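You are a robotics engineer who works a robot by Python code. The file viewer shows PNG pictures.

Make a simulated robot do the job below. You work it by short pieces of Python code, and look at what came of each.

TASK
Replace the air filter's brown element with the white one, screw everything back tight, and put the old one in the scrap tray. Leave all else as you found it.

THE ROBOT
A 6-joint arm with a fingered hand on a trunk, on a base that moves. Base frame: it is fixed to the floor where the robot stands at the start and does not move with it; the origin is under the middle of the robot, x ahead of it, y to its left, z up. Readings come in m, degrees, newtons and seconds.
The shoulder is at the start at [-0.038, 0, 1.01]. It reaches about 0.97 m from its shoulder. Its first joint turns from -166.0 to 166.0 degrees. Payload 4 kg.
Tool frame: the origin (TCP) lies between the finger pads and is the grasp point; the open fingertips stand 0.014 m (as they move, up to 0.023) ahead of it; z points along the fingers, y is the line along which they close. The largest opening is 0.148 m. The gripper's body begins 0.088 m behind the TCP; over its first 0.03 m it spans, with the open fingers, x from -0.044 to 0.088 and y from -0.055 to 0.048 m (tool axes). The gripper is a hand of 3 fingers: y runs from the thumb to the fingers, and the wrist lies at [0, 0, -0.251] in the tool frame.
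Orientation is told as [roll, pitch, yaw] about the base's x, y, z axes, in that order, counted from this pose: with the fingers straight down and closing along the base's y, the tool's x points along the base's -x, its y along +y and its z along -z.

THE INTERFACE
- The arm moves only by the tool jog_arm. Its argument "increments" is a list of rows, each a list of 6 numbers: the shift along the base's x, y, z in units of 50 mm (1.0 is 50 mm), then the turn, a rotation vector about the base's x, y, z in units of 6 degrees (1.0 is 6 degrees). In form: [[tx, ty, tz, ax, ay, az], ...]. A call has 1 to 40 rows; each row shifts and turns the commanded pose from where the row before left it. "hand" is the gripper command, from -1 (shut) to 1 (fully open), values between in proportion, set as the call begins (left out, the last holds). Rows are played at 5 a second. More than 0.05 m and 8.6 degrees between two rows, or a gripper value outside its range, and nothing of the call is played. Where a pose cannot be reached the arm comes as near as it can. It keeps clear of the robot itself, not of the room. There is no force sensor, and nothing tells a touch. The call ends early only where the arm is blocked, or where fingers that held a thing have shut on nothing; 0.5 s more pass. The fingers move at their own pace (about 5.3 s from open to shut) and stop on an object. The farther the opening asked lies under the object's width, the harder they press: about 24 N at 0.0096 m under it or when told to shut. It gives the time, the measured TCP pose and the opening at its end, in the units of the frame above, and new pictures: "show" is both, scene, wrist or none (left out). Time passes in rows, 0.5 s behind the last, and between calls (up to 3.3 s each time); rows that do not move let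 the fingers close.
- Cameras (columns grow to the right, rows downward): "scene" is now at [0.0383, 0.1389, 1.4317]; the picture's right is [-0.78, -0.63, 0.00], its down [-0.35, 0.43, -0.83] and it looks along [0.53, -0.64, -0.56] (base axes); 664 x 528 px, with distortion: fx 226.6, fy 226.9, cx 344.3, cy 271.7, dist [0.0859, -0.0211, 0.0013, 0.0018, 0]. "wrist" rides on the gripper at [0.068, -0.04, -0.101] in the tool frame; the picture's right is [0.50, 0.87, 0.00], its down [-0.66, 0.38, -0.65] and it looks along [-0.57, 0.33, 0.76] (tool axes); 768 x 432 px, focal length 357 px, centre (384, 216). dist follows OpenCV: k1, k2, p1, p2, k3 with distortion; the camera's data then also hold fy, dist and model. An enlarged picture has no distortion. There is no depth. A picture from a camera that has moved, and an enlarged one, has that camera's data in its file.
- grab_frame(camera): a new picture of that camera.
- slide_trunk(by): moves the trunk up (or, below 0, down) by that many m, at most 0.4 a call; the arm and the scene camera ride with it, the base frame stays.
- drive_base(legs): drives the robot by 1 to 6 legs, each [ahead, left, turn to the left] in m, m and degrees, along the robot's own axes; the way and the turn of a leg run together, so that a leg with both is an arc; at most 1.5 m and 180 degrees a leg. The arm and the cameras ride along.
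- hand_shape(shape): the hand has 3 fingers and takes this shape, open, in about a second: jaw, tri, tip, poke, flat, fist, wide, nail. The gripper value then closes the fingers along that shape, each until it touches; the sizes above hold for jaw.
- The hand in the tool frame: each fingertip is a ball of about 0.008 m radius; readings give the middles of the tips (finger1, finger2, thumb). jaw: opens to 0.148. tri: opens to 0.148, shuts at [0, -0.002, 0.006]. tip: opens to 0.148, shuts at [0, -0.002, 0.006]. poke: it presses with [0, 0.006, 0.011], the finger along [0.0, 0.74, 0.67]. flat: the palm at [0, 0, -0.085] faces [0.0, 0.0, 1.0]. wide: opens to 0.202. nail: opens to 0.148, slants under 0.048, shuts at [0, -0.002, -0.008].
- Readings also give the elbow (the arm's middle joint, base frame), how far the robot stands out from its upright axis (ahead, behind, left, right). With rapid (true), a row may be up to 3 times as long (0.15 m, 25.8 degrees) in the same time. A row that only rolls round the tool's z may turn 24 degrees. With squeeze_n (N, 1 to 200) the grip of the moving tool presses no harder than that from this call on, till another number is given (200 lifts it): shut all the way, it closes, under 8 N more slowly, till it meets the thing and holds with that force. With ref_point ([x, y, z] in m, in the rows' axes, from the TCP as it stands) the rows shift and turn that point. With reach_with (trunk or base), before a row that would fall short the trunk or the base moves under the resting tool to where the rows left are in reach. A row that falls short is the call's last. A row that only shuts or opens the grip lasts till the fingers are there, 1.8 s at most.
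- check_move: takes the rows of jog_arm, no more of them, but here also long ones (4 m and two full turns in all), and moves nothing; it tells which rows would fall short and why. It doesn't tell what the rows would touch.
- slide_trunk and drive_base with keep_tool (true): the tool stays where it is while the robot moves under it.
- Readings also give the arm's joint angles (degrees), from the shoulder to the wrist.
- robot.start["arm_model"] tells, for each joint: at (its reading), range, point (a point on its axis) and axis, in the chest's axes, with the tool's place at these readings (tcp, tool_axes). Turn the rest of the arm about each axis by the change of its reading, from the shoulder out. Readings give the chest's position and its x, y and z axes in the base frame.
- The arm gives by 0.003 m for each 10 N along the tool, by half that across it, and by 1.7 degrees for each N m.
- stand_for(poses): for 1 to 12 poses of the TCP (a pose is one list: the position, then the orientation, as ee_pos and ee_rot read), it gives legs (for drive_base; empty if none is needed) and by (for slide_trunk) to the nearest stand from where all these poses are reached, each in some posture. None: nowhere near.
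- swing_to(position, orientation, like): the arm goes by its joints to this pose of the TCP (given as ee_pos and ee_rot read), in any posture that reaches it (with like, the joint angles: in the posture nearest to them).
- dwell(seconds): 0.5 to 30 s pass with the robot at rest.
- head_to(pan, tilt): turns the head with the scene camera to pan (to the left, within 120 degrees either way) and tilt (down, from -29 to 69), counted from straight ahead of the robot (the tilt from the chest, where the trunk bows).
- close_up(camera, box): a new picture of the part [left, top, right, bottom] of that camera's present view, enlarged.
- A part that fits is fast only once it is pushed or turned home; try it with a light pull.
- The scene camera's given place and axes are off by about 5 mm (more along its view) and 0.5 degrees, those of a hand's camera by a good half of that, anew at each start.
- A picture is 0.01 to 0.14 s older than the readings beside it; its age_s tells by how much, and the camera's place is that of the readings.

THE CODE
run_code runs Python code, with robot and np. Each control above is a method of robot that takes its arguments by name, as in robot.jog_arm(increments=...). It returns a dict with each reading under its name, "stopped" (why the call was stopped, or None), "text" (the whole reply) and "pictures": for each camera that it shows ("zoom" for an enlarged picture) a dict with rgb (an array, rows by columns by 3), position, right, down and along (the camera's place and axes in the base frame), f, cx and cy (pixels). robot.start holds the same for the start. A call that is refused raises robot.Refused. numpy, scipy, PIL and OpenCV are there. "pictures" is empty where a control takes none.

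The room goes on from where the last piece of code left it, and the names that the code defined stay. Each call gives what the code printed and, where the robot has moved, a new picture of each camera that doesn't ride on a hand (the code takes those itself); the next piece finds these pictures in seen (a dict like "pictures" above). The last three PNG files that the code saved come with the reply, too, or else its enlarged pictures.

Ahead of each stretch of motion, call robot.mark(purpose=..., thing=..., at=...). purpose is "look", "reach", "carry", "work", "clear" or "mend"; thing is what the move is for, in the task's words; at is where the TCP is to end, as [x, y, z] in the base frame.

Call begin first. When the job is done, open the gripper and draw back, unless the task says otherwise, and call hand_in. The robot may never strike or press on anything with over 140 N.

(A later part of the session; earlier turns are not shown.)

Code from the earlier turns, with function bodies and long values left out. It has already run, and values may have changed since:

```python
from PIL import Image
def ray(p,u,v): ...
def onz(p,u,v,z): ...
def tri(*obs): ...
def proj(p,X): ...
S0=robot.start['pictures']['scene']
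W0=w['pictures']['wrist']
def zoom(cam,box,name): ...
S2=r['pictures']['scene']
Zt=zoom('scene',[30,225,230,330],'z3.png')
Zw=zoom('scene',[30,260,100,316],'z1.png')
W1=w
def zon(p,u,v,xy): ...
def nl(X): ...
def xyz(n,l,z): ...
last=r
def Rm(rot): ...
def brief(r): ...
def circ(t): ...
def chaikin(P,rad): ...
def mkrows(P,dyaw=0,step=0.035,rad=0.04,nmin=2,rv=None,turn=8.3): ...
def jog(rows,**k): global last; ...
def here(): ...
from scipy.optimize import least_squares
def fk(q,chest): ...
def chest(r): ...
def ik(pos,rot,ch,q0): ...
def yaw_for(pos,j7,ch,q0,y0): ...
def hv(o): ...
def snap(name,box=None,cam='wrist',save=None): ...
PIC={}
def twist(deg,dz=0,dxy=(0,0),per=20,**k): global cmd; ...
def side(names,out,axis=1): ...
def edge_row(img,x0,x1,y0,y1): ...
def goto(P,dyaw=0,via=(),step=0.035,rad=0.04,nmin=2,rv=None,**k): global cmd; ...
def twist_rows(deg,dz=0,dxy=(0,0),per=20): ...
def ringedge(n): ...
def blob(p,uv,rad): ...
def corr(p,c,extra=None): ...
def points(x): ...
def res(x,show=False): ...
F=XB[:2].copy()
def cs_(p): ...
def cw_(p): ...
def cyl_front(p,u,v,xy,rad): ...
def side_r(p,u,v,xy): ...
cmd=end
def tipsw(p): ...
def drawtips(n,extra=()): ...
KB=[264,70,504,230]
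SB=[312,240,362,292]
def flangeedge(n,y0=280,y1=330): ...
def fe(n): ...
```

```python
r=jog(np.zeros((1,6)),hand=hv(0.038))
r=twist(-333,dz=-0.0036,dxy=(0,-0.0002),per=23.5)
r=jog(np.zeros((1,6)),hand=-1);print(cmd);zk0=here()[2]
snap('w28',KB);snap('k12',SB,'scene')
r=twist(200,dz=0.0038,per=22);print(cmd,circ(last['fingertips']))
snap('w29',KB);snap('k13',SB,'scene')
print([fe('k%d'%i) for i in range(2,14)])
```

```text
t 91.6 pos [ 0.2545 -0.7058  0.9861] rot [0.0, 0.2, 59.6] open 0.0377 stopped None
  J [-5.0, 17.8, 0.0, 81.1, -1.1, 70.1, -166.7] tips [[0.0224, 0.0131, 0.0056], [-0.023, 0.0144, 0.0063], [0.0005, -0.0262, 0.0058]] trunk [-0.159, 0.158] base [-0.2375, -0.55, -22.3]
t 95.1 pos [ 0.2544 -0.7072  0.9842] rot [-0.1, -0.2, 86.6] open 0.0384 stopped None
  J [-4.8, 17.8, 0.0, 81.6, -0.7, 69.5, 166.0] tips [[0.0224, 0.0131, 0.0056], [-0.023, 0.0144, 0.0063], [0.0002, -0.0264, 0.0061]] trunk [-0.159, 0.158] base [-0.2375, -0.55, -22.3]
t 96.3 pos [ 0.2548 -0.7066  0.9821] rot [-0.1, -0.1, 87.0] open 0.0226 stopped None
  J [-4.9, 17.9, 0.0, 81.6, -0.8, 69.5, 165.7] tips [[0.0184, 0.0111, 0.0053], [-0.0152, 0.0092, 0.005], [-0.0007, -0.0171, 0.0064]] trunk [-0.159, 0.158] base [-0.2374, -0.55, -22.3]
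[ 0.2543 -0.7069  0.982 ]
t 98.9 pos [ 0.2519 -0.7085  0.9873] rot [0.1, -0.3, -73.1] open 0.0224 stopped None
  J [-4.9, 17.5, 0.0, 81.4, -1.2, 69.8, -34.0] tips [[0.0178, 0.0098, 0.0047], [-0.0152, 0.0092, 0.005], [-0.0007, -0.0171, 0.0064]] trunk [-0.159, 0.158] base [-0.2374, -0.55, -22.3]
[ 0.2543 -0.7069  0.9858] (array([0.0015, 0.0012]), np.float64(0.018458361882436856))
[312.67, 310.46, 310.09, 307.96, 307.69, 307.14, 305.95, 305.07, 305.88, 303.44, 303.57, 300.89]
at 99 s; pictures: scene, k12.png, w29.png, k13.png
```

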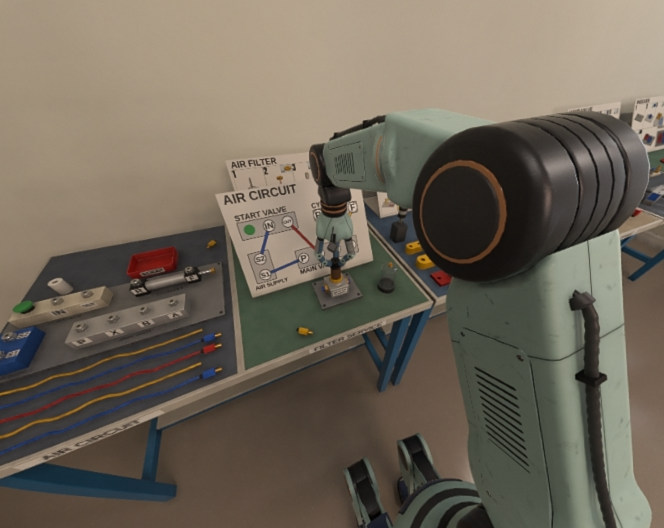

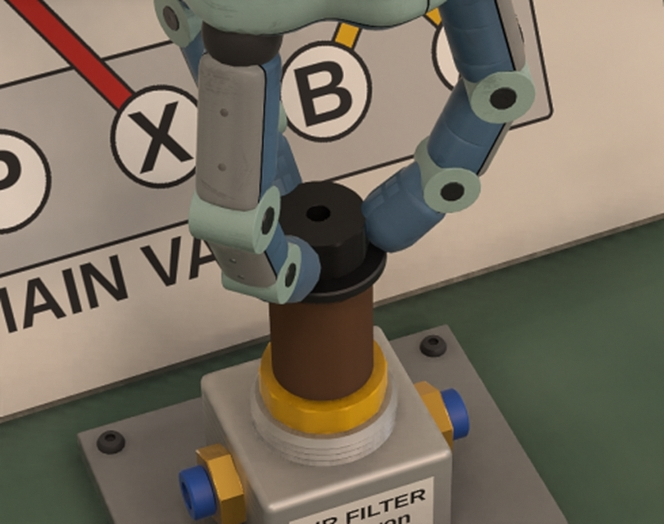

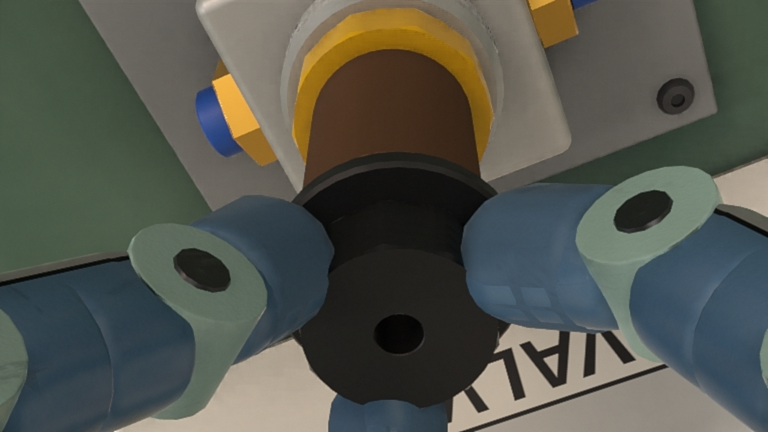

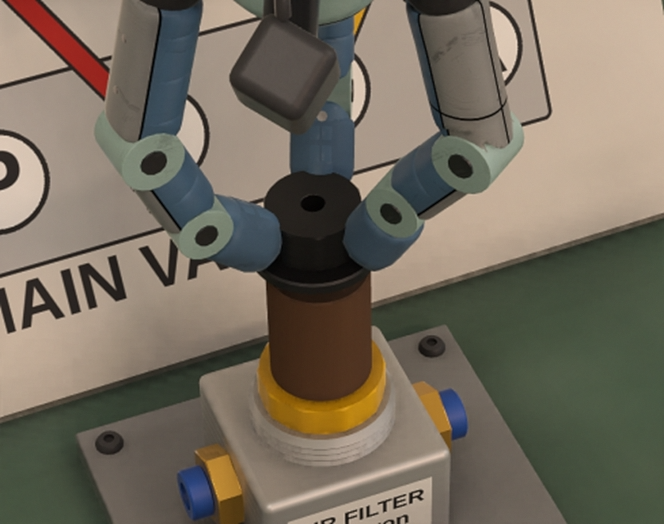

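```python
PK=xyz(0.465,-0.375,0.868);print(PK)
robot.mark(purpose='carry',thing="air filter's black knob",at=PK.tolist())
r=goto(np.r_[F+[0.0008,0.0005],1.015],step=0.008)
snap('w30',KB);snap('k14',[312,232,362,284],'scene');
```

```text
[ 0.2934 -0.5204  0.868 ]
t 100.1 pos [ 0.2546 -0.7044  1.0148] rot [0.2, -0.1, -73.4] open 0.0226 stopped None
  J [-5.1, 16.6, 0.0, 78.1, -1.0, 74.0, -33.7] tips [[0.0178, 0.0098, 0.0047], [-0.0152, 0.0092, 0.005], [-0.0009, -0.0164, 0.0052]] trunk [-0.159, 0.158] base [-0.2375, -0.55, -22.3]
at 100 s; pictures: scene, w30.png, k14.png
```

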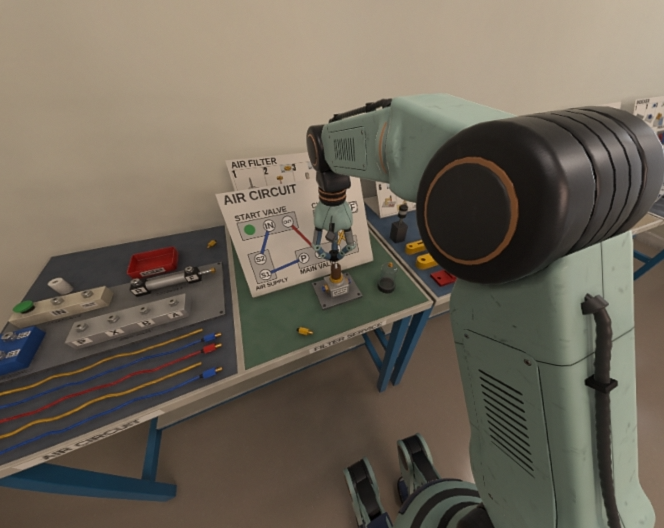

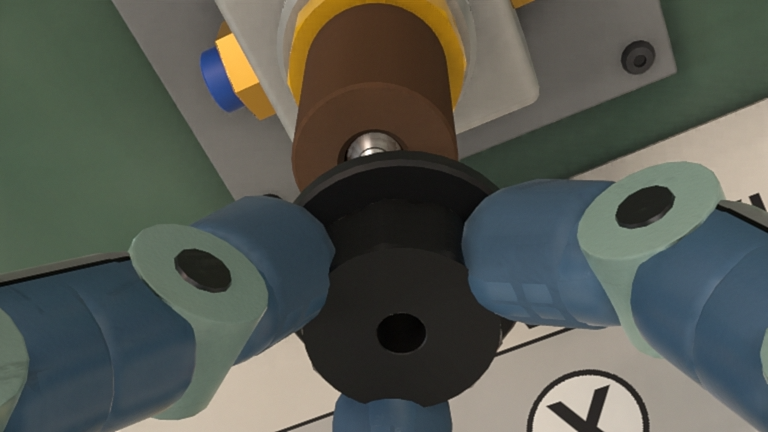

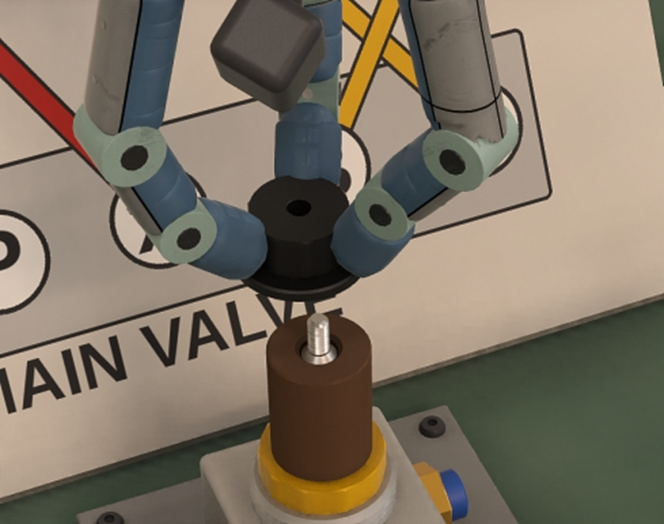

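```python
Z=cs_(PIC['k14'])
print('elem top',cyl_front(Z,320,385,F,0.015),zon(Z,319,347,F)[0],'stud tip',zon(Z,318,320,F)[0],'elem bottom',cyl_front(Z,322,480,F,0.015))
r=goto(np.r_[PK[:2],0.873],via=[np.r_[PK[:2],1.015]],step=0.03,rad=0.07)
snap('w31',KB);snap('s7',[240,270,330,345],'scene');
```

```text
elem top [ 0.2427 -0.6971  0.9589] [ 0.2543 -0.7067  0.9593] stud tip [ 0.2543 -0.7066  0.9699] elem bottom [ 0.2429 -0.6969  0.9195]
t 103.1 pos [ 0.2936 -0.5202  0.8751] rot [0.1, -0.1, -73.5] open 0.0222 stopped None
  J [-25.5, 26.8, 0.0, 87.1, -5.8, 56.1, -10.6] tips [[0.0178, 0.0098, 0.0047], [-0.0158, 0.0076, 0.0055], [-0.0005, -0.0178, 0.0063]] trunk [-0.159, 0.158] base [-0.2375, -0.55, -22.3]
at 103 s; pictures: scene, w31.png, s7.png
```

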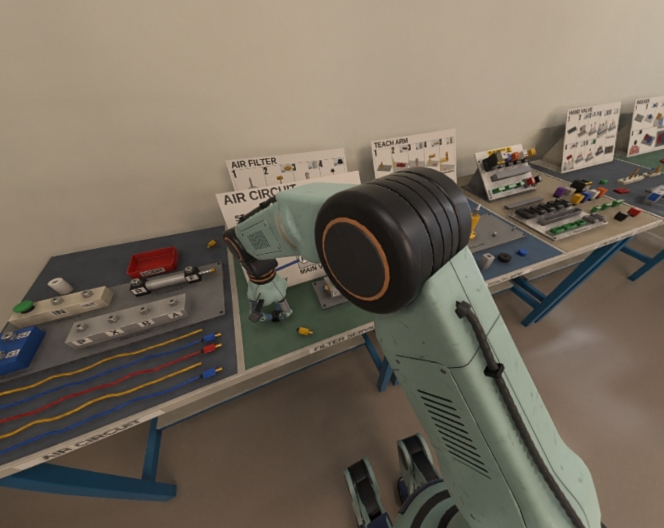

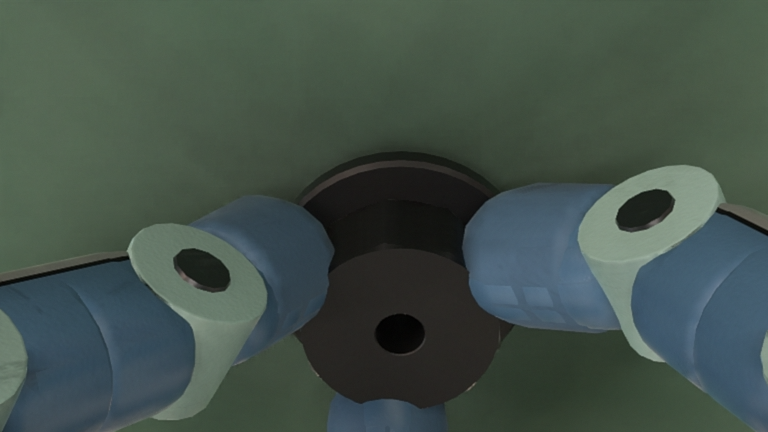

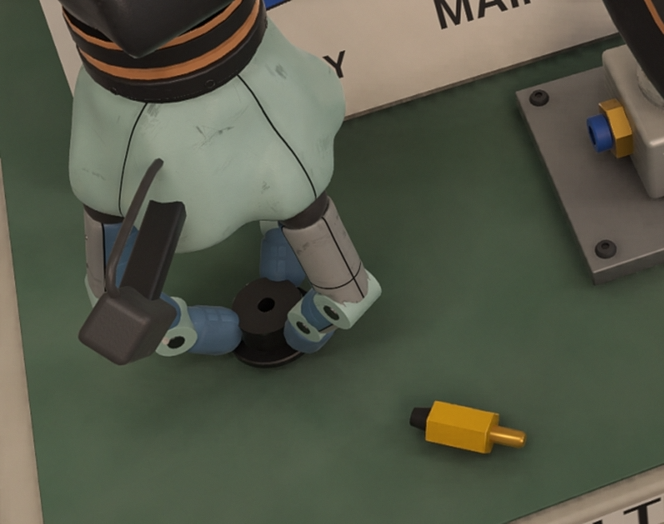

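```python
r=goto(np.r_[PK[:2],0.8675],nmin=4);print(cmd)
snap('w32',KB);snap('s8',[240,270,330,345],'scene');
```

```text
t 104.0 pos [ 0.2935 -0.5204  0.8702] rot [0.2, -0.1, -73.4] open 0.0227 stopped None
  J [-25.5, 27.1, 0.0, 87.2, -5.8, 55.6, -10.6] tips [[0.0178, 0.0098, 0.0047], [-0.0158, 0.0076, 0.0055], [-0.0008, -0.0168, 0.0061]] trunk [-0.159, 0.158] base [-0.2375, -0.55, -22.3]
[ 0.2934 -0.5204  0.8675]
at 104 s; pictures: scene, w32.png, s8.png
```

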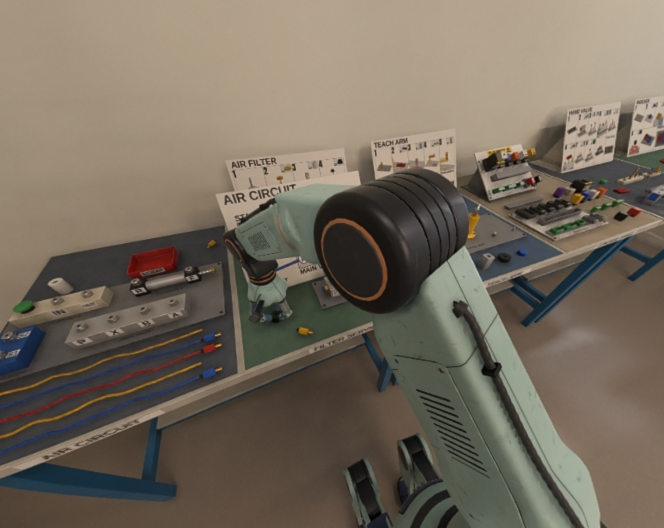

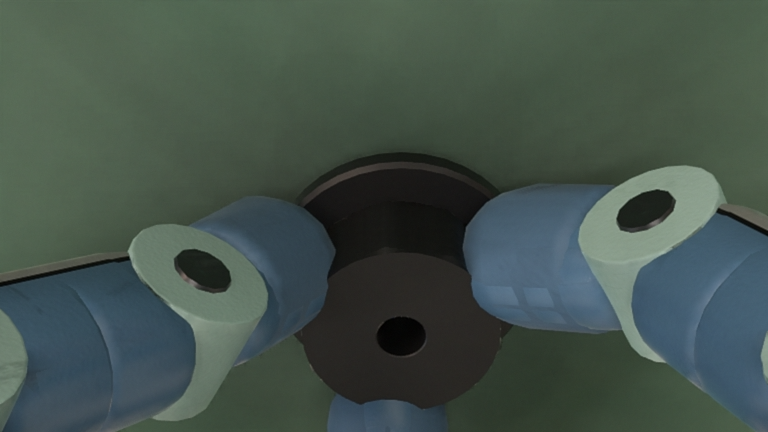

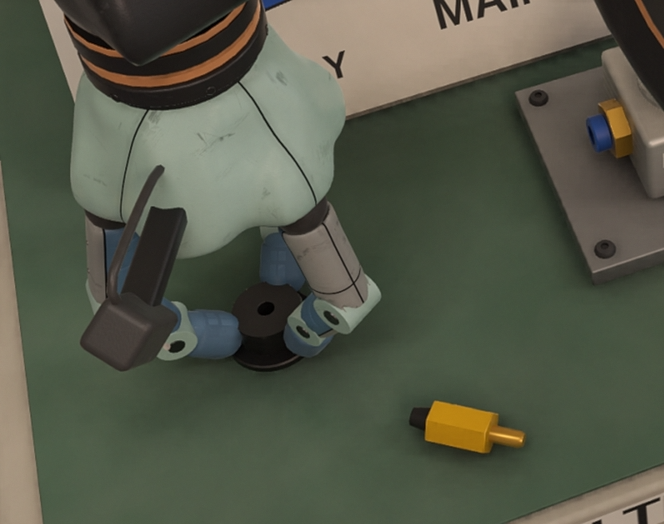

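```python
KNOB_TCP=here().copy()
robot.mark(purpose='clear',thing="air filter's black knob",at=[PK[0],PK[1],0.95])
r=jog(np.zeros((1,6)),hand=hv(0.048))
snap('w33',KB)
robot.mark(purpose='reach',thing="brown element",at=[F[0],F[1],0.953])
r=goto(np.r_[F+[-0.0006,-0.0016],0.952],via=[np.r_[PK[:2],1.02],np.r_[F+[-0.0006,-0.0016],1.02]],step=0.035,rad=0.05)
snap('w34',KB);snap('k15',SB,'scene');snap('s9',[240,270,330,345],'scene');
```

```text
t 105.1 pos [ 0.2929 -0.5199  0.8687] rot [0.2, -0.1, -73.4] open 0.048 stopped None
  J [-25.5, 27.3, 0.0, 87.2, -5.8, 55.4, -10.6] tips [[0.0279, 0.0161, 0.0055], [-0.0284, 0.0161, 0.0061], [0.0004, -0.0318, 0.006]] trunk [-0.159, 0.158] base [-0.2375, -0.55, -22.3]
t 108.4 pos [ 0.2528 -0.7069  0.9534] rot [0.2, 0.0, -73.4] open 0.0473 stopped None
  J [-4.7, 19.2, 0.0, 84.5, -0.9, 65.1, -33.9] tips [[0.0279, 0.0161, 0.0055], [-0.0284, 0.0161, 0.0061], [0.0004, -0.0318, 0.006]] trunk [-0.159, 0.158] base [-0.2375, -0.55, -22.3]
at 108 s; pictures: scene, w34.png, k15.png, s9.png
```

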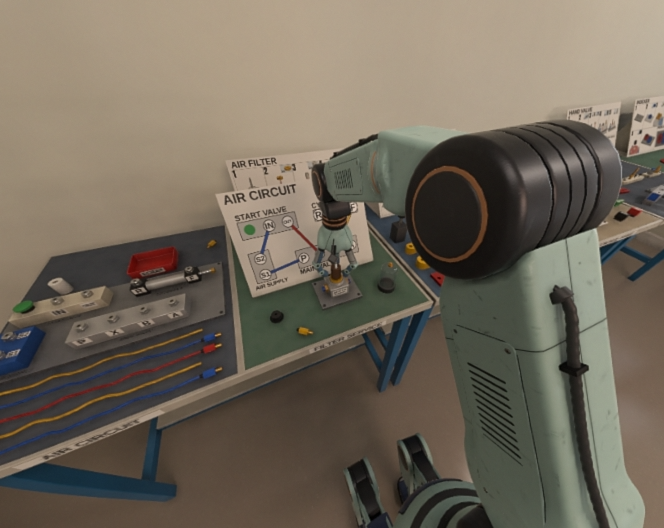

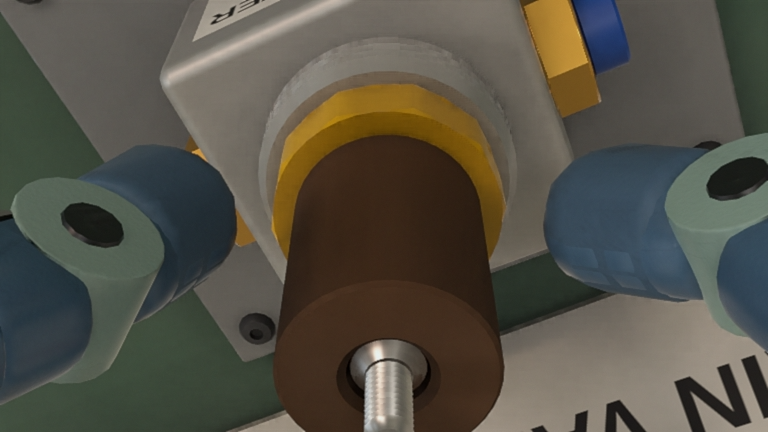

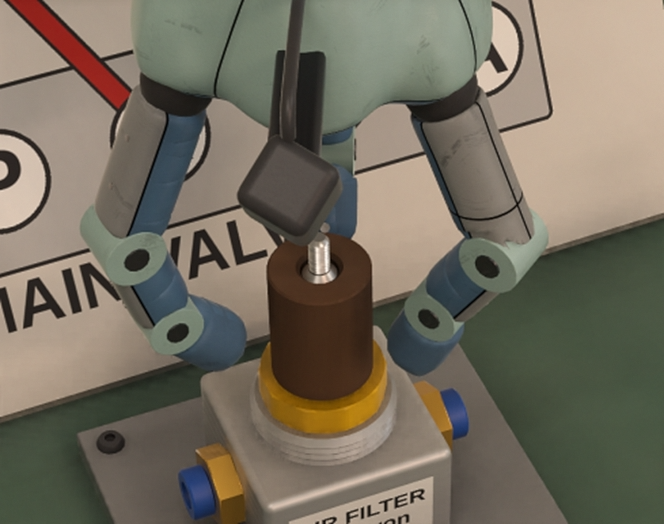

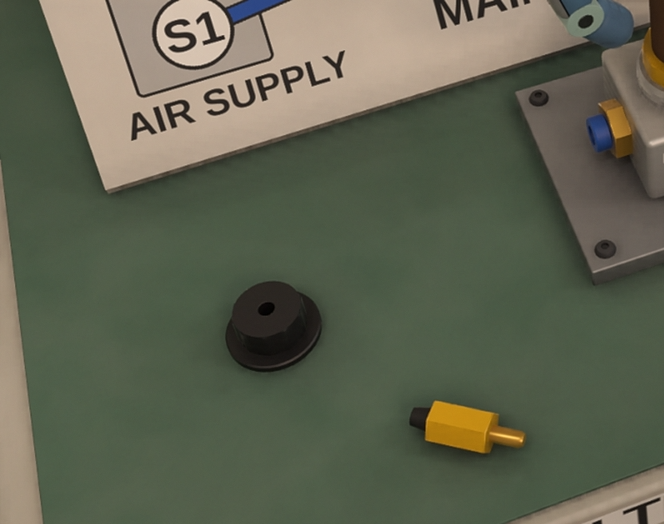

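```python
robot.mark(purpose='work',thing="brown element (draw off the rod)",at=[F[0],F[1],1.03])
r=jog(np.zeros((1,6)),hand=-1,squeeze_n=16);print(circ(last['fingertips']))
EB=[234,60,534,260]
snap('w35',EB);snap('k16',SB,'scene');ELEM_TCP=here().copy()
r=goto(cmd+[0.0006,0,0.076],step=0.012)
snap('w36',EB);snap('w36f');snap('k17',[312,232,362,284],'scene');
Image.fromarray(PIC['w35']['rgb']).save('w35.png')
```

```text
t 110.0 pos [ 0.2528 -0.707   0.9535] rot [0.2, -0.1, -73.4] open 0.0258 stopped None
  J [-4.7, 19.2, 0.0, 84.5, -1.0, 65.1, -33.9] tips [[0.0178, 0.01, 0.0051], [-0.0171, 0.0091, 0.0051], [0.0002, -0.0203, 0.0059]] trunk [-0.159, 0.158] base [-0.2375, -0.55, -22.3]
(array([ 0.0006, -0.0003]), np.float64(0.020031347037943435))
t 111.9 pos [ 0.2548 -0.7066  1.028 ] rot [0.2, -0.1, -73.4] open 0.0258 stopped None
  J [-4.9, 16.4, 0.0, 76.3, -0.9, 76.1, -33.9] tips [[0.0178, 0.01, 0.0051], [-0.0171, 0.0091, 0.0051], [0.0002, -0.0203, 0.0059]] trunk [-0.159, 0.158] base [-0.2375, -0.55, -22.3]
at 112 s; pictures: scene, w36f.png, k17.png, w35.png
```

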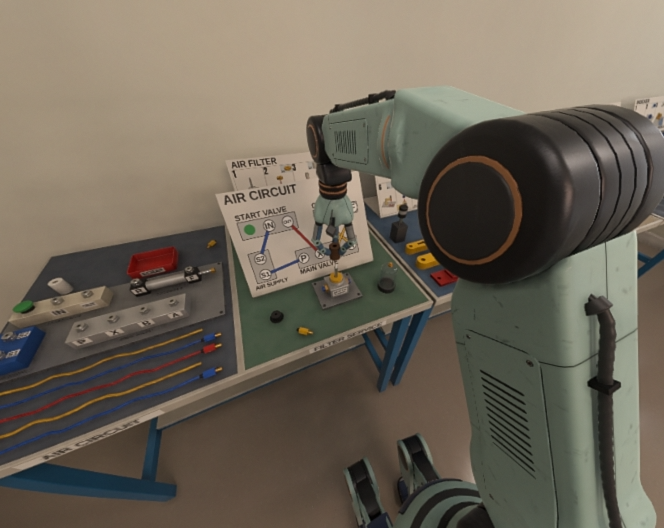

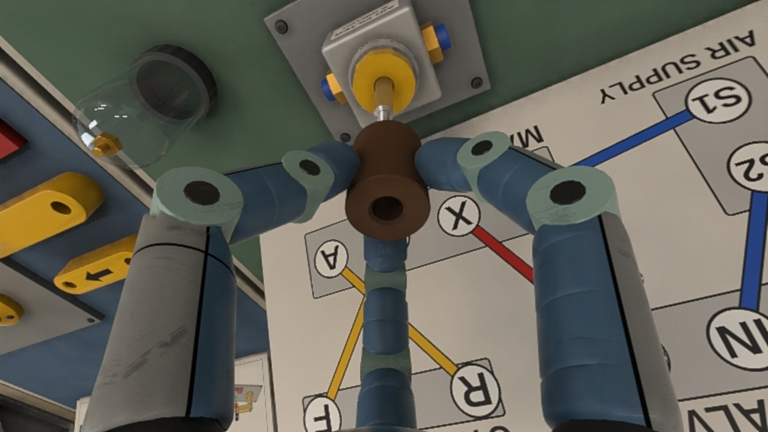

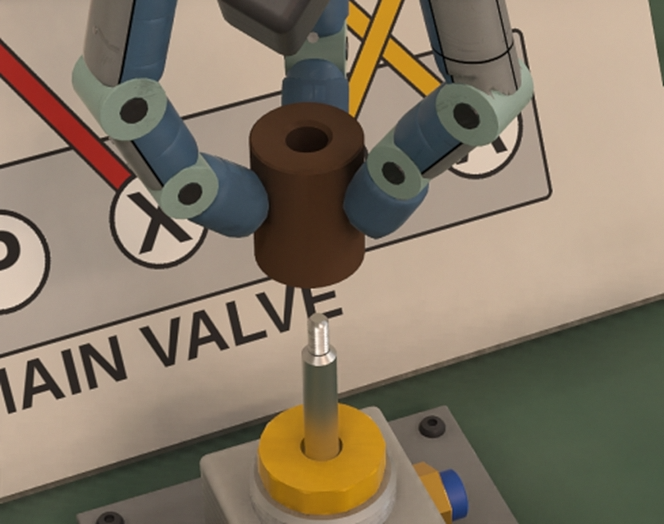

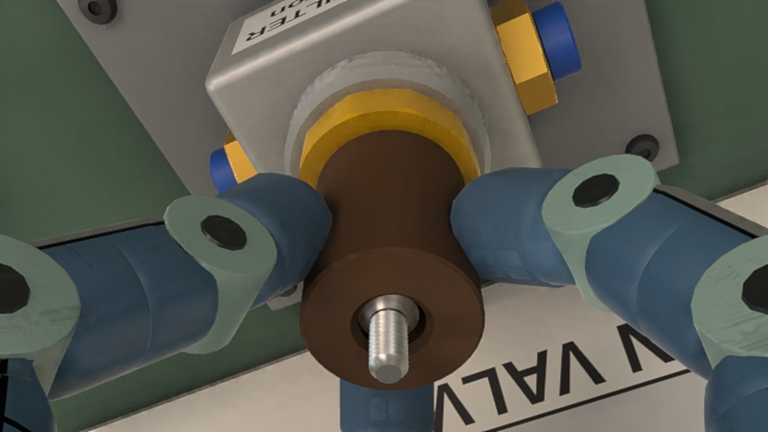

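```python
HEAD=np.radians(-19.8);en=np.array([np.cos(HEAD),np.sin(HEAD),0]);el=np.array([-np.sin(HEAD),np.cos(HEAD),0])
def T(*o):
    X,e=tri(*o);return nl(X),e
s0=cs_(S0);s2=cs_(S2);w0=cw_(W0);w1=cw_(W1);w2=cw_(PIC['W2']);zt=cs_(Zt);zw=cs_(Zw)
print('robot',nl(np.array([-0.2375,-0.55,0])),'F',nl(np.r_[F,0]))
print('white',T((s0,228.5,290),(zw,247,202),(w0,289,413)), nl(onz(zw,247,202,0.889)))
print('tray',[nl(onz(zt,*q,0.875)) for q in [(313,245),(331,180),(473,151),(467,213)]])
print('corner',T((s0,210,441),(w0,467,350)))
print('leg foot',nl(onz(s0,279,520,0)),'rear leg foot',nl(onz(w0,415,148,0)),nl(onz(s2,175,492,0)), nl(onz(s2,381,391,0)))
print('side rail',T((w0,410,183),(s2,150,481)))
print('shelf rail',T((w0,377,203),(s2,158,428)))
print('thing R',T((w1,428,103),(s2,412,440),(w2,490,168)))
print('thing L',T((w1,480,127),(s2,357,465)))
print(last['stands out'])
zoom('scene',[300,400,520,528],'z1.png');zoom('scene',[0,370,260,528],'z2.png');
```

```text
robot [-0.0372 -0.5979  0.    ] F [ 0.4786 -0.5787  0.    ]
white (array([0.7898, 0.1653, 0.8906]), [0.0002, 0.0028, 0.0027]) [0.7919 0.1703 0.889 ]
tray [array([0.7792, 0.01  , 0.875 ]), array([0.8756, 0.0126, 0.875 ]), array([ 0.8737, -0.1104,  0.875 ]), array([ 0.7744, -0.1132,  0.875 ])]
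corner (array([0.3357, 0.2752, 0.8357]), [0.0036, 0.0036])
leg foot [0.3524 0.2379 0.    ] rear leg foot [0.3703 0.2155 0.    ] [0.3714 0.2226 0.    ] [ 0.3672 -0.7905  0.    ]
side rail (array([0.3651, 0.1581, 0.3082]), [0.0055, 0.0055])
shelf rail (array([0.6428, 0.3022, 0.043 ]), [0.0006, 0.0006])
thing R (array([ 0.0776, -0.6442,  0.4935]), [0.0942, 0.0399, 0.1253])
thing L (array([ 0.1141, -0.5091,  0.2898]), [0.0048, 0.0048])
[0.572, 0.315, 0.356, 0.26]
at 112 s; pictures: z1.png, z2.png
```

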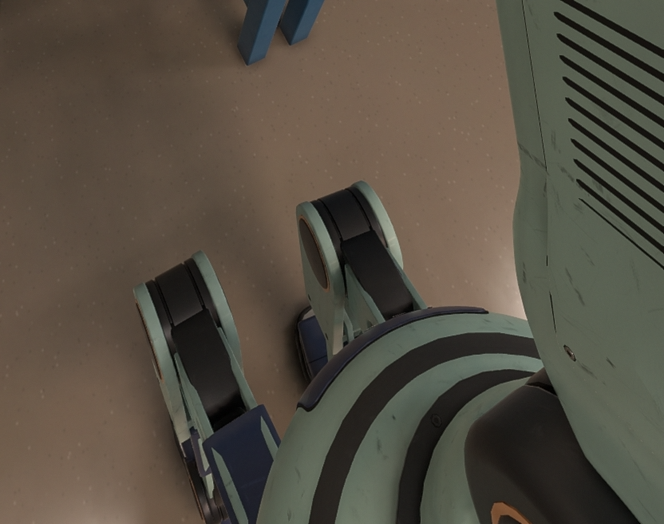

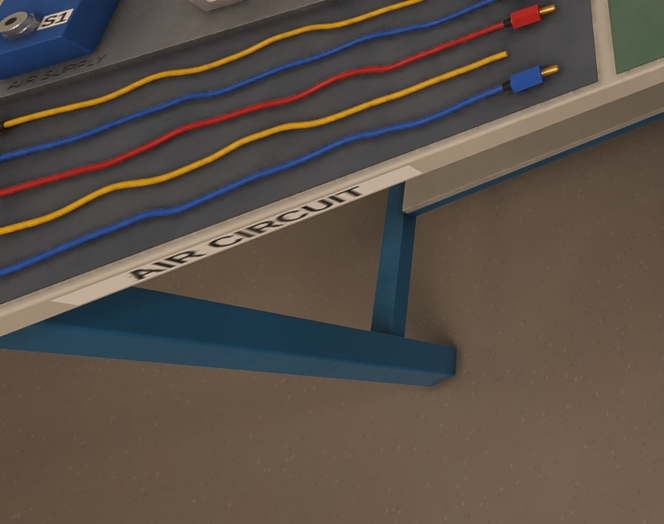

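```python
PT=xyz(0.818,-0.05,0.888)
robot.mark(purpose='carry',thing="brown element (to the scrap tray)",at=PT.tolist())
last=robot.drive_base(legs=[[0.03,0.40,0],[0.158,0.14,0]]);brief(last)
b=last['robot x, y, heading'];print(nl(np.array([b[0],b[1],0])),nl(here()))
cmd=here()
snap('w37');snap('s10',[200,180,400,300],'scene');
```

```text
t 117.8 pos [ 0.6339 -0.2773  1.0276] rot [0.2, -0.1, -73.4] open 0.0254 stopped None
  J [-4.9, 16.4, 0.0, 76.2, -0.9, 76.1, -33.9] tips [[0.0178, 0.01, 0.0051], [-0.0171, 0.0091, 0.0051], [0.0002, -0.0203, 0.0059]] trunk [-0.159, 0.158] base [0.1447, -0.1199, -22.4]
[ 0.1768 -0.0638  0.    ] [ 0.6904 -0.0462  1.0276]
at 118 s; pictures: scene, w37.png, s10.png
```

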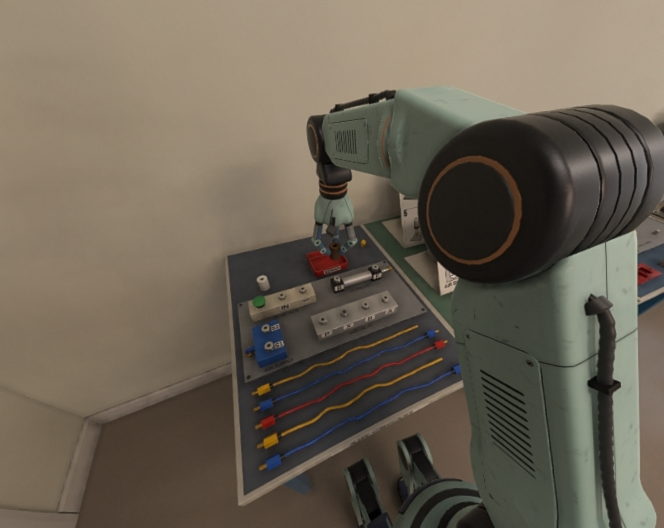

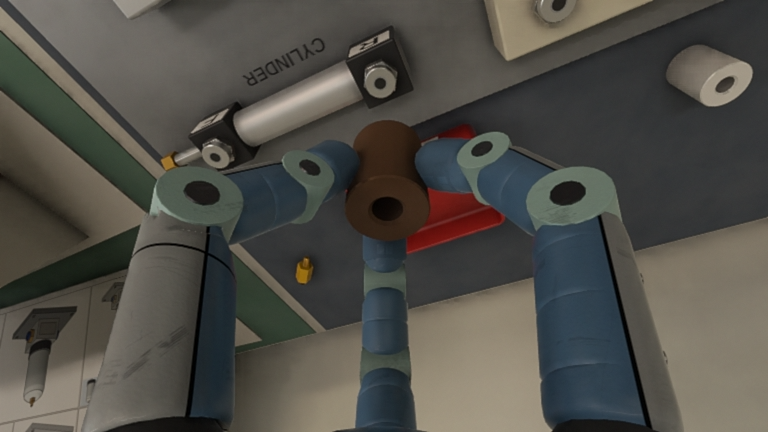

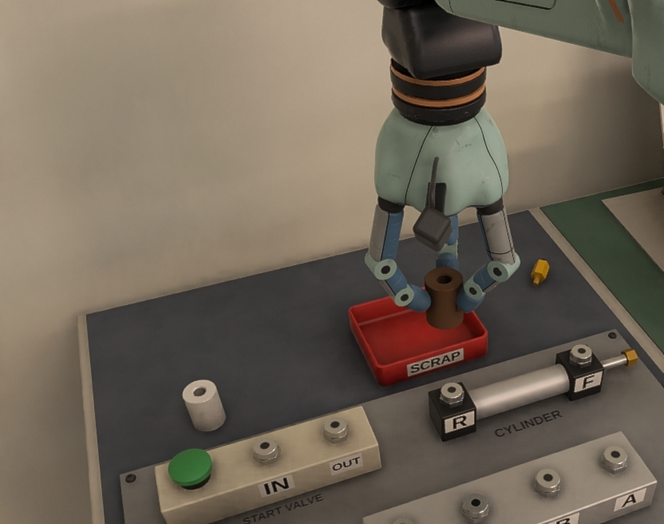

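```python
a=cs_(PIC['s10']);b=cw_(PIC['w37'])
print('white',T((a,200,391),(b,726,84.5)))
print('R fit',T((a,451,391),(b,380,82)),'F fit',T((a,582,353),(b,216,156)))
print('tray BL',T((a,349,308),(b,505,221)))
print('tray',[nl(onz(a,*q,0.877)) for q in [(349,308),(380,369),(489,335)]])
print('tray front bottom',[nl(onz(a,*q,0.849)) for q in [(384,386),(485,356)]])
snap('card',[0,250,200,432]);snap('card2',[385,190,445,255],'scene');snap('wz',[648,25,768,125]);
```

```text
white (array([0.7911, 0.1639, 0.8912]), [0.0003, 0.0003])
R fit (array([ 0.6909, -0.0471,  0.9056]), [0.0, 0.0]) F fit (array([ 0.6931, -0.1815,  0.9023]), [0.0002, 0.0002])
tray BL (array([0.8611, 0.0028, 0.8843]), [0.0004, 0.0004])
tray [array([0.8691, 0.0012, 0.877 ]), array([ 0.7695, -0.0022,  0.877 ]), array([ 0.7746, -0.1203,  0.877 ])]
tray front bottom [array([ 0.7723, -0.0048,  0.849 ]), array([ 0.774, -0.116,  0.849])]
at 118 s; pictures: card.png, card2.png, wz.png
```

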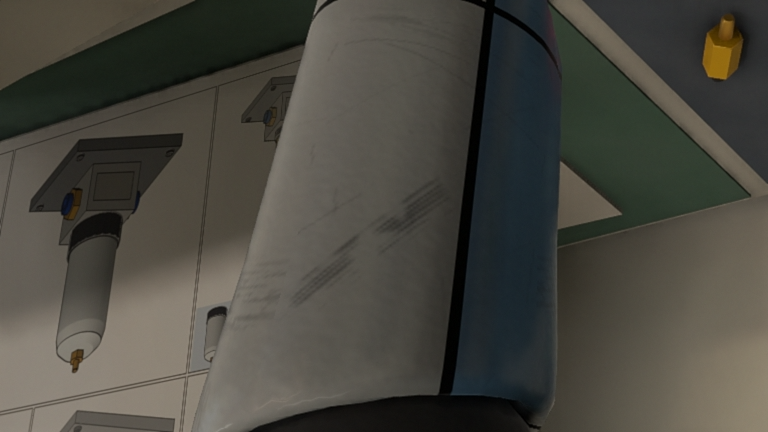

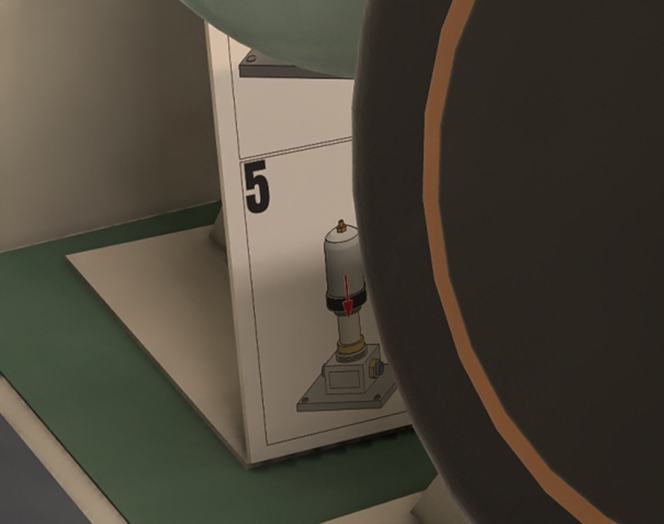

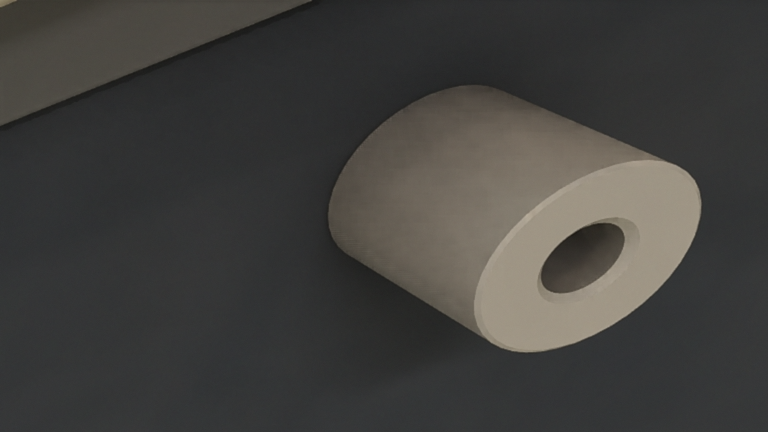

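```python
PT=xyz(0.816,-0.058,0.890);PW=xyz(0.7911,0.1639,0.885)
for P in (PT,PT+[0,0,0.07],PW,PW+[0,0,0.06]):print(ik(P,[0,0,-73.4],chest(last),last['joint angles']))
via=[xyz(0.816,-0.058,0.955)]
rows=mkrows([cmd]+via+[PT],step=0.025,rad=0.04)
c=robot.check_move(increments=rows.tolist());print(c['text'])
if 'every row is in reach' in c:
    robot.mark(purpose='carry',thing="brown element (to the scrap tray)",at=(PT-[0,0,0.004]).tolist())
    r=goto(PT,via=via,step=0.025,rad=0.04);print(cmd)
    snap('w38',EB);snap('w38f');snap('s11',[285,215,375,290],'scene');
```

```text
(array([ -3.0552,  45.262 ,   0.    ,  47.2893,  -0.5978,  76.338 ,
       -35.7857]), np.float64(5.4204194188697655e-08))
(array([ -3.1199,  44.5386,   0.    ,  37.1454,  -0.5942,  87.2054,
       -35.8341]), np.float64(3.924727232442395e-07))
(array([-22.8044,  50.0069,   0.    ,  40.3152,  -4.3548,  79.4274,
       -15.7059]), np.float64(1.6536390259662102e-09))
(array([-23.201 ,  50.3255,   0.    ,  29.8072,  -4.3516,  89.6175,
       -16.0855]), np.float64(1.3598892614701047e-07))
every row is in reach
fingertips at the last pose, as now bent (base frame): [[0.753, -0.31, 0.886], [0.762, -0.344, 0.885], [0.729, -0.336, 0.885]]
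t 120.4 pos [ 0.749  -0.3308  0.8903] rot [0.1, 0.0, -73.4] open 0.0254 stopped None
  J [-3.2, 45.1, 0.0, 47.6, -0.6, 76.1, -35.7] tips [[0.0178, 0.01, 0.0051], [-0.0168, 0.0099, 0.0055], [0.0002, -0.0203, 0.0059]] trunk [-0.159, 0.158] base [0.1451, -0.1198, -22.4]
[ 0.7481 -0.331   0.89  ]
at 120 s; pictures: scene, w38.png, w38f.png, s11.png
```

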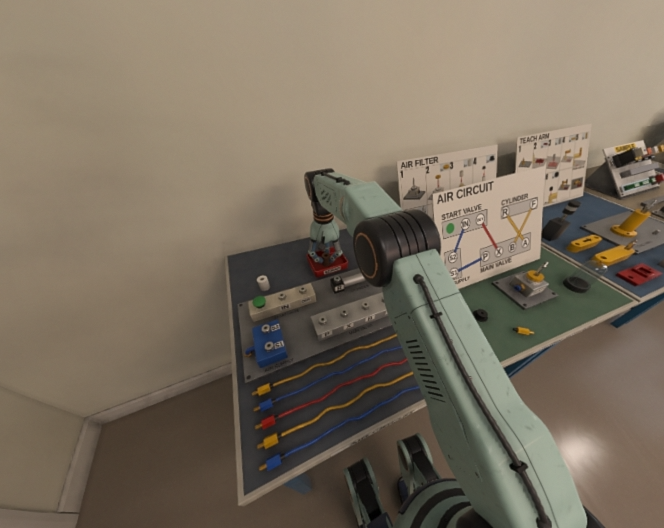

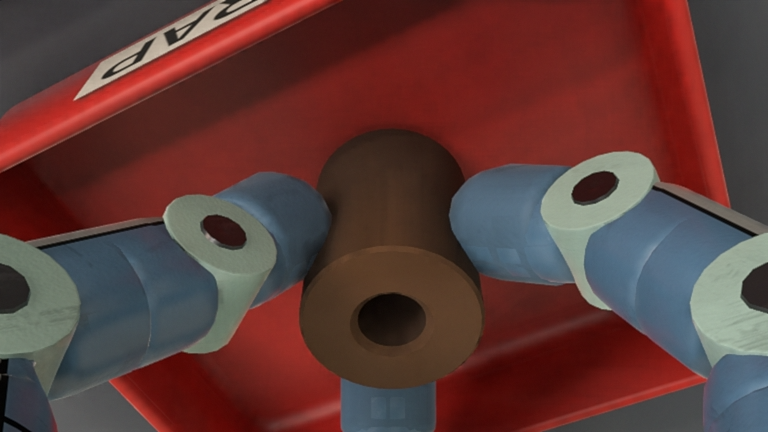

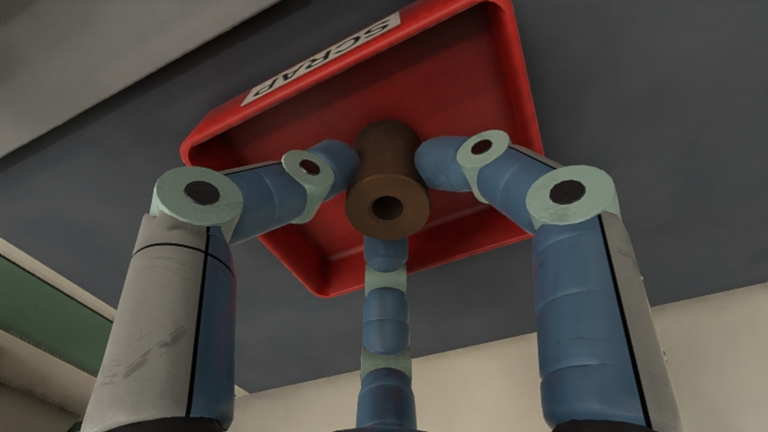

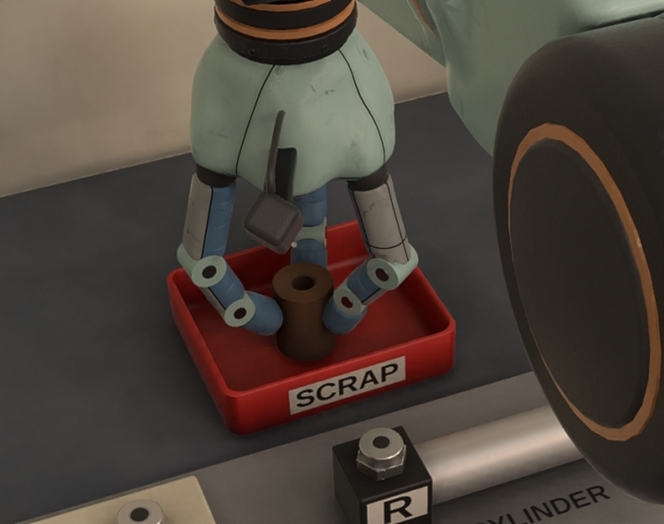

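```python
r=goto(cmd+[0,0,-0.0055],nmin=4);print(cmd)
snap('w39',EB);snap('s12',[440,240,620,350],'scene');
```

```text
t 121.7 pos [ 0.7489 -0.3293  0.8891] rot [0.2, -0.1, -73.4] open 0.0254 stopped None
  J [-3.2, 45.1, 0.0, 48.0, -0.6, 75.6, -35.7] tips [[0.0178, 0.01, 0.0051], [-0.0169, 0.0087, 0.0052], [0.0005, -0.019, 0.0052]] trunk [-0.159, 0.158] base [0.1451, -0.1198, -22.4]
[ 0.7481 -0.331   0.8845]
at 122 s; pictures: scene, w39.png, s12.png
```

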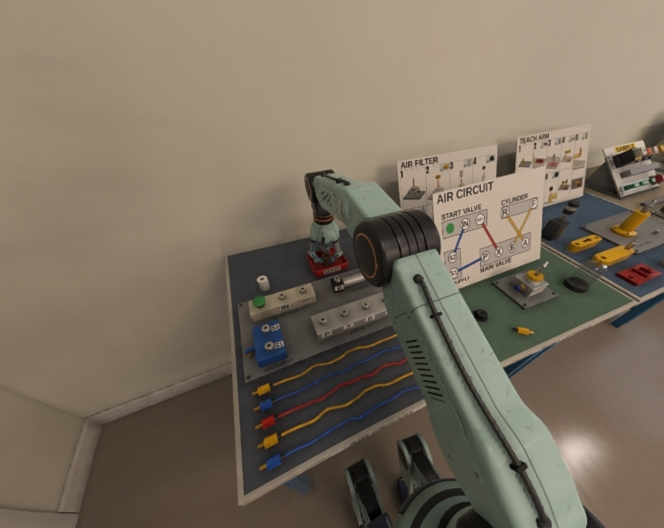

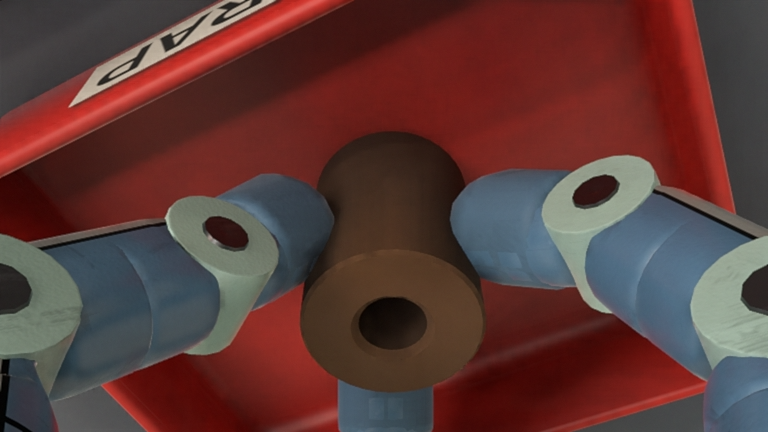

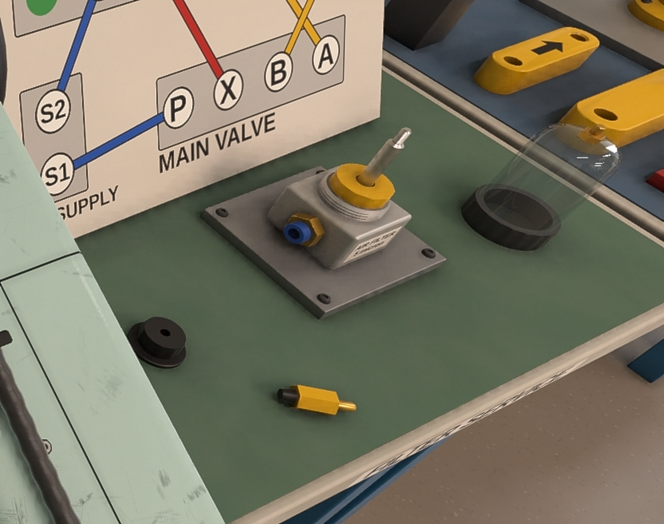

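```python
robot.mark(purpose='clear',thing="brown element",at=[PT[0],PT[1],0.94])
r=jog([[0,0,0.0035/0.05,0,0,0],[0]*6,[0]*6],hand=hv(0.042));cmd=cmd+[0,0,0.0035]
snap('w40',EB)
robot.mark(purpose='reach',thing="white element",at=PW.tolist())
r=goto(np.r_[PW[:2],0.918],dyaw=23.4,via=[np.r_[PT[:2],0.945],np.r_[PW[:2],0.94]],step=0.03,rad=0.025,hand=hv(0.05));print(cmd)
snap('w41',[234,20,534,220]);snap('s13',[230,245,300,305],'scene');snap('s14',[285,215,375,290],'scene');
```

```text
t 122.6 pos [ 0.7487 -0.3314  0.8892] rot [0.2, -0.1, -73.4] open 0.0418 stopped None
  J [-3.2, 45.1, 0.0, 47.8, -0.6, 75.8, -35.7] tips [[0.0248, 0.0143, 0.0062], [-0.0244, 0.0139, 0.0063], [-0.0004, -0.029, 0.0057]] trunk [-0.159, 0.158] base [0.1451, -0.1198, -22.4]
t 125.5 pos [ 0.8003 -0.1139  0.92  ] rot [0.1, -0.4, -50.1] open 0.0497 stopped None
  J [-23.2, 49.4, 0.0, 35.9, -4.7, 84.3, -39.0] tips [[0.029, 0.0155, 0.0055], [-0.0282, 0.016, 0.007], [0.0005, -0.0331, 0.0057]] trunk [-0.159, 0.158] base [0.1451, -0.1198, -22.4]
[ 0.7998 -0.1138  0.918 ]
at 125 s; pictures: scene, w41.png, s13.png, s14.png
```

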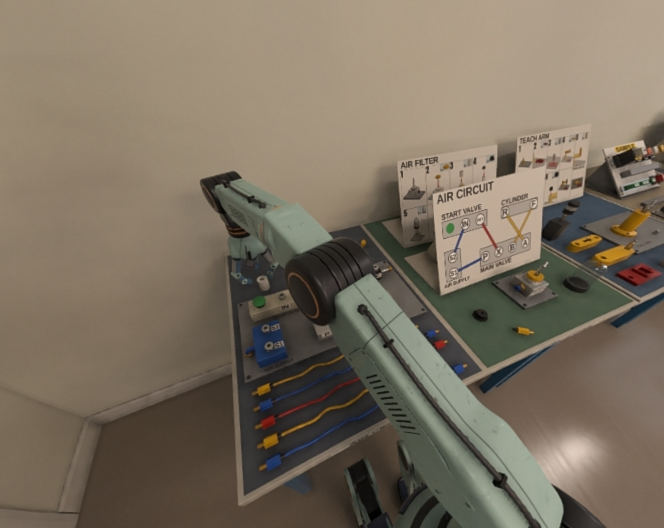

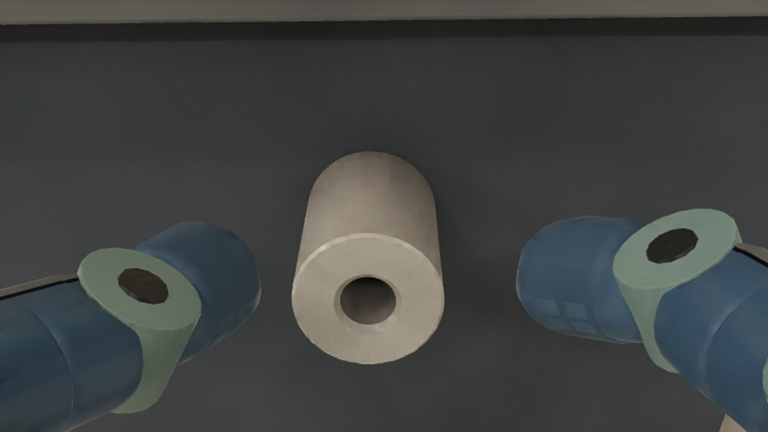

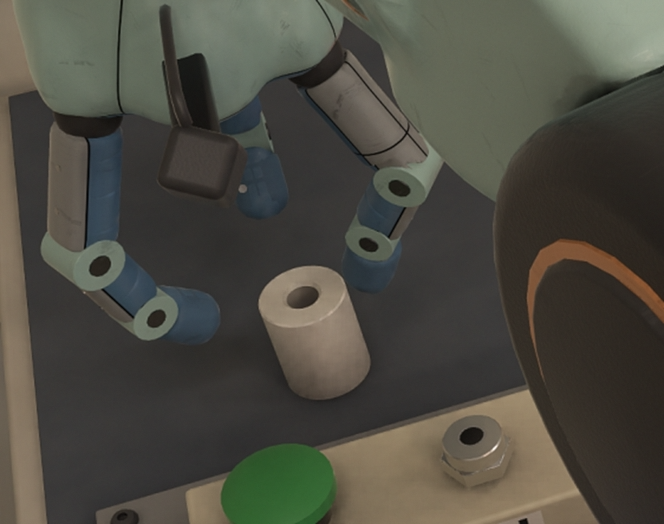

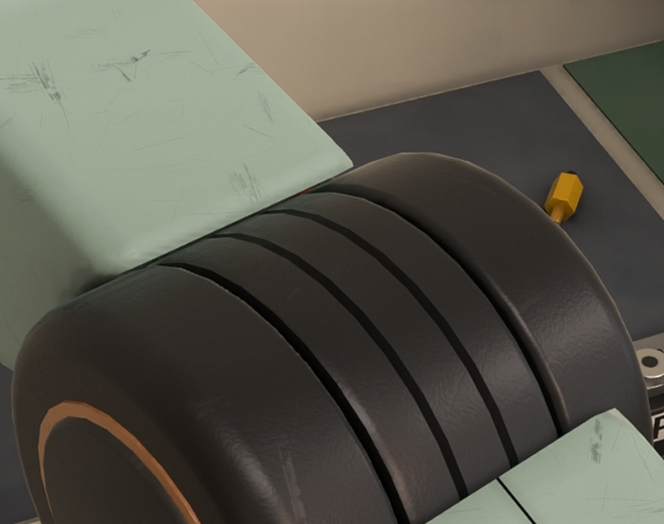

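```python
def fitbox(p,box,rad,x0,fixz=None):
    th=np.linspace(0,2*np.pi,181);ring=np.c_[np.cos(th),np.sin(th),0*th]
    def f(x):
        c,rr=(x,rad) if fixz is None else (np.r_[x[:2],fixz],x[2])
        uv=proj(p,c+rr*ring);e=np.r_[uv.min(0),uv.max(0)]
        return np.array([e[i]-box[i] for i in range(4) if box[i] is not None])
    s=least_squares(f,x0 if fixz is None else np.r_[x0[:2],rad],x_scale=1e-3);return s.x,s.fun.round(1)
def totool(p,X):return Rm(p['ee_rot']).T@(X-p['ee_pos'])
p=cw_(PIC['w35']);X,e=fitbox(p,[301,248,484.5,390],0.015,np.r_[F,0.959]);print(X,e,totool(p,X))
p=cw_(PIC['w38']);X,e=fitbox(p,[300.5,246,483,388.5],0.015,p['ee_pos']);print(X,e,totool(p,X));EH=totool(p,X)
p=cw_(PIC['w41']);X,e=fitbox(p,[292,233,444.5,364.5],0.015,PW);print(X,e,totool(p,X))
print(fitbox(p,[292,233,444.5,364.5],0.015,PW,0.8912))
print(tri((p,368,299),(cw_(PIC['wz']),588,259)))
print('want TCP',X-Rm(p['ee_rot'])@EH,'now',here())
```

```text
[ 0.2546 -0.7053  0.9589] [-0.  0.  0. -0.] [ 0.0011  0.0022 -0.0054]
[ 0.7498 -0.3281  0.8963] [-0.3  0.4  0.3 -0.4] [ 0.0024  0.0016 -0.006 ]
[ 0.7992 -0.1157  0.8907] [-0.  0.  0. -0.] [-0.0005 -0.002   0.0293]
(array([ 0.7989, -0.1156,  0.0149]), array([-0.,  0.,  0., -0.]))
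(array([ 0.7969, -0.1149,  0.8944]), [0.0006, 0.0006])
want TCP [ 0.7996 -0.1186  0.8846] now [ 0.8003 -0.1139  0.92  ]
at 125 s; pictures: none, as the robot has not moved
```

```python
d=np.array([0.7991,-0.1167,0.8845])-here()
r=goto(cmd+d,via=[cmd+np.r_[d[:2],-0.012]],step=0.012,rad=0.006,hand=hv(0.044));print(cmd)
snap('w42',EB)
r=jog(np.zeros((1,6)),hand=-1,squeeze_n=16);print(circ(last['fingertips']))
snap('w43',EB);snap('s15',[230,245,300,305],'scene');
```

```text
t 126.8 pos [ 0.7983 -0.1157  0.8822] rot [0.1, -0.3, -49.9] open 0.0429 stopped None
  J [-22.7, 49.4, 0.0, 41.7, -4.6, 78.4, -39.0] tips [[0.0254, 0.0146, 0.0058], [-0.0245, 0.0146, 0.0059], [-0.0001, -0.0306, 0.0062]] trunk [-0.159, 0.158] base [0.1451, -0.1198, -22.4]
[ 0.7986 -0.1166  0.8825]
t 128.3 pos [ 0.7986 -0.1153  0.8821] rot [0.1, -0.3, -49.9] open 0.0235 stopped None
  J [-22.8, 49.5, 0.0, 41.6, -4.6, 78.5, -39.0] tips [[0.017, 0.0103, 0.0059], [-0.0177, 0.0114, 0.0059], [-0.0002, -0.0195, 0.0058]] trunk [-0.159, 0.158] base [0.1451, -0.1198, -22.4]
(array([-0.0007,  0.0006]), np.float64(0.020142769236599134))
at 128 s; pictures: scene, w42.png, w43.png, s15.png
```

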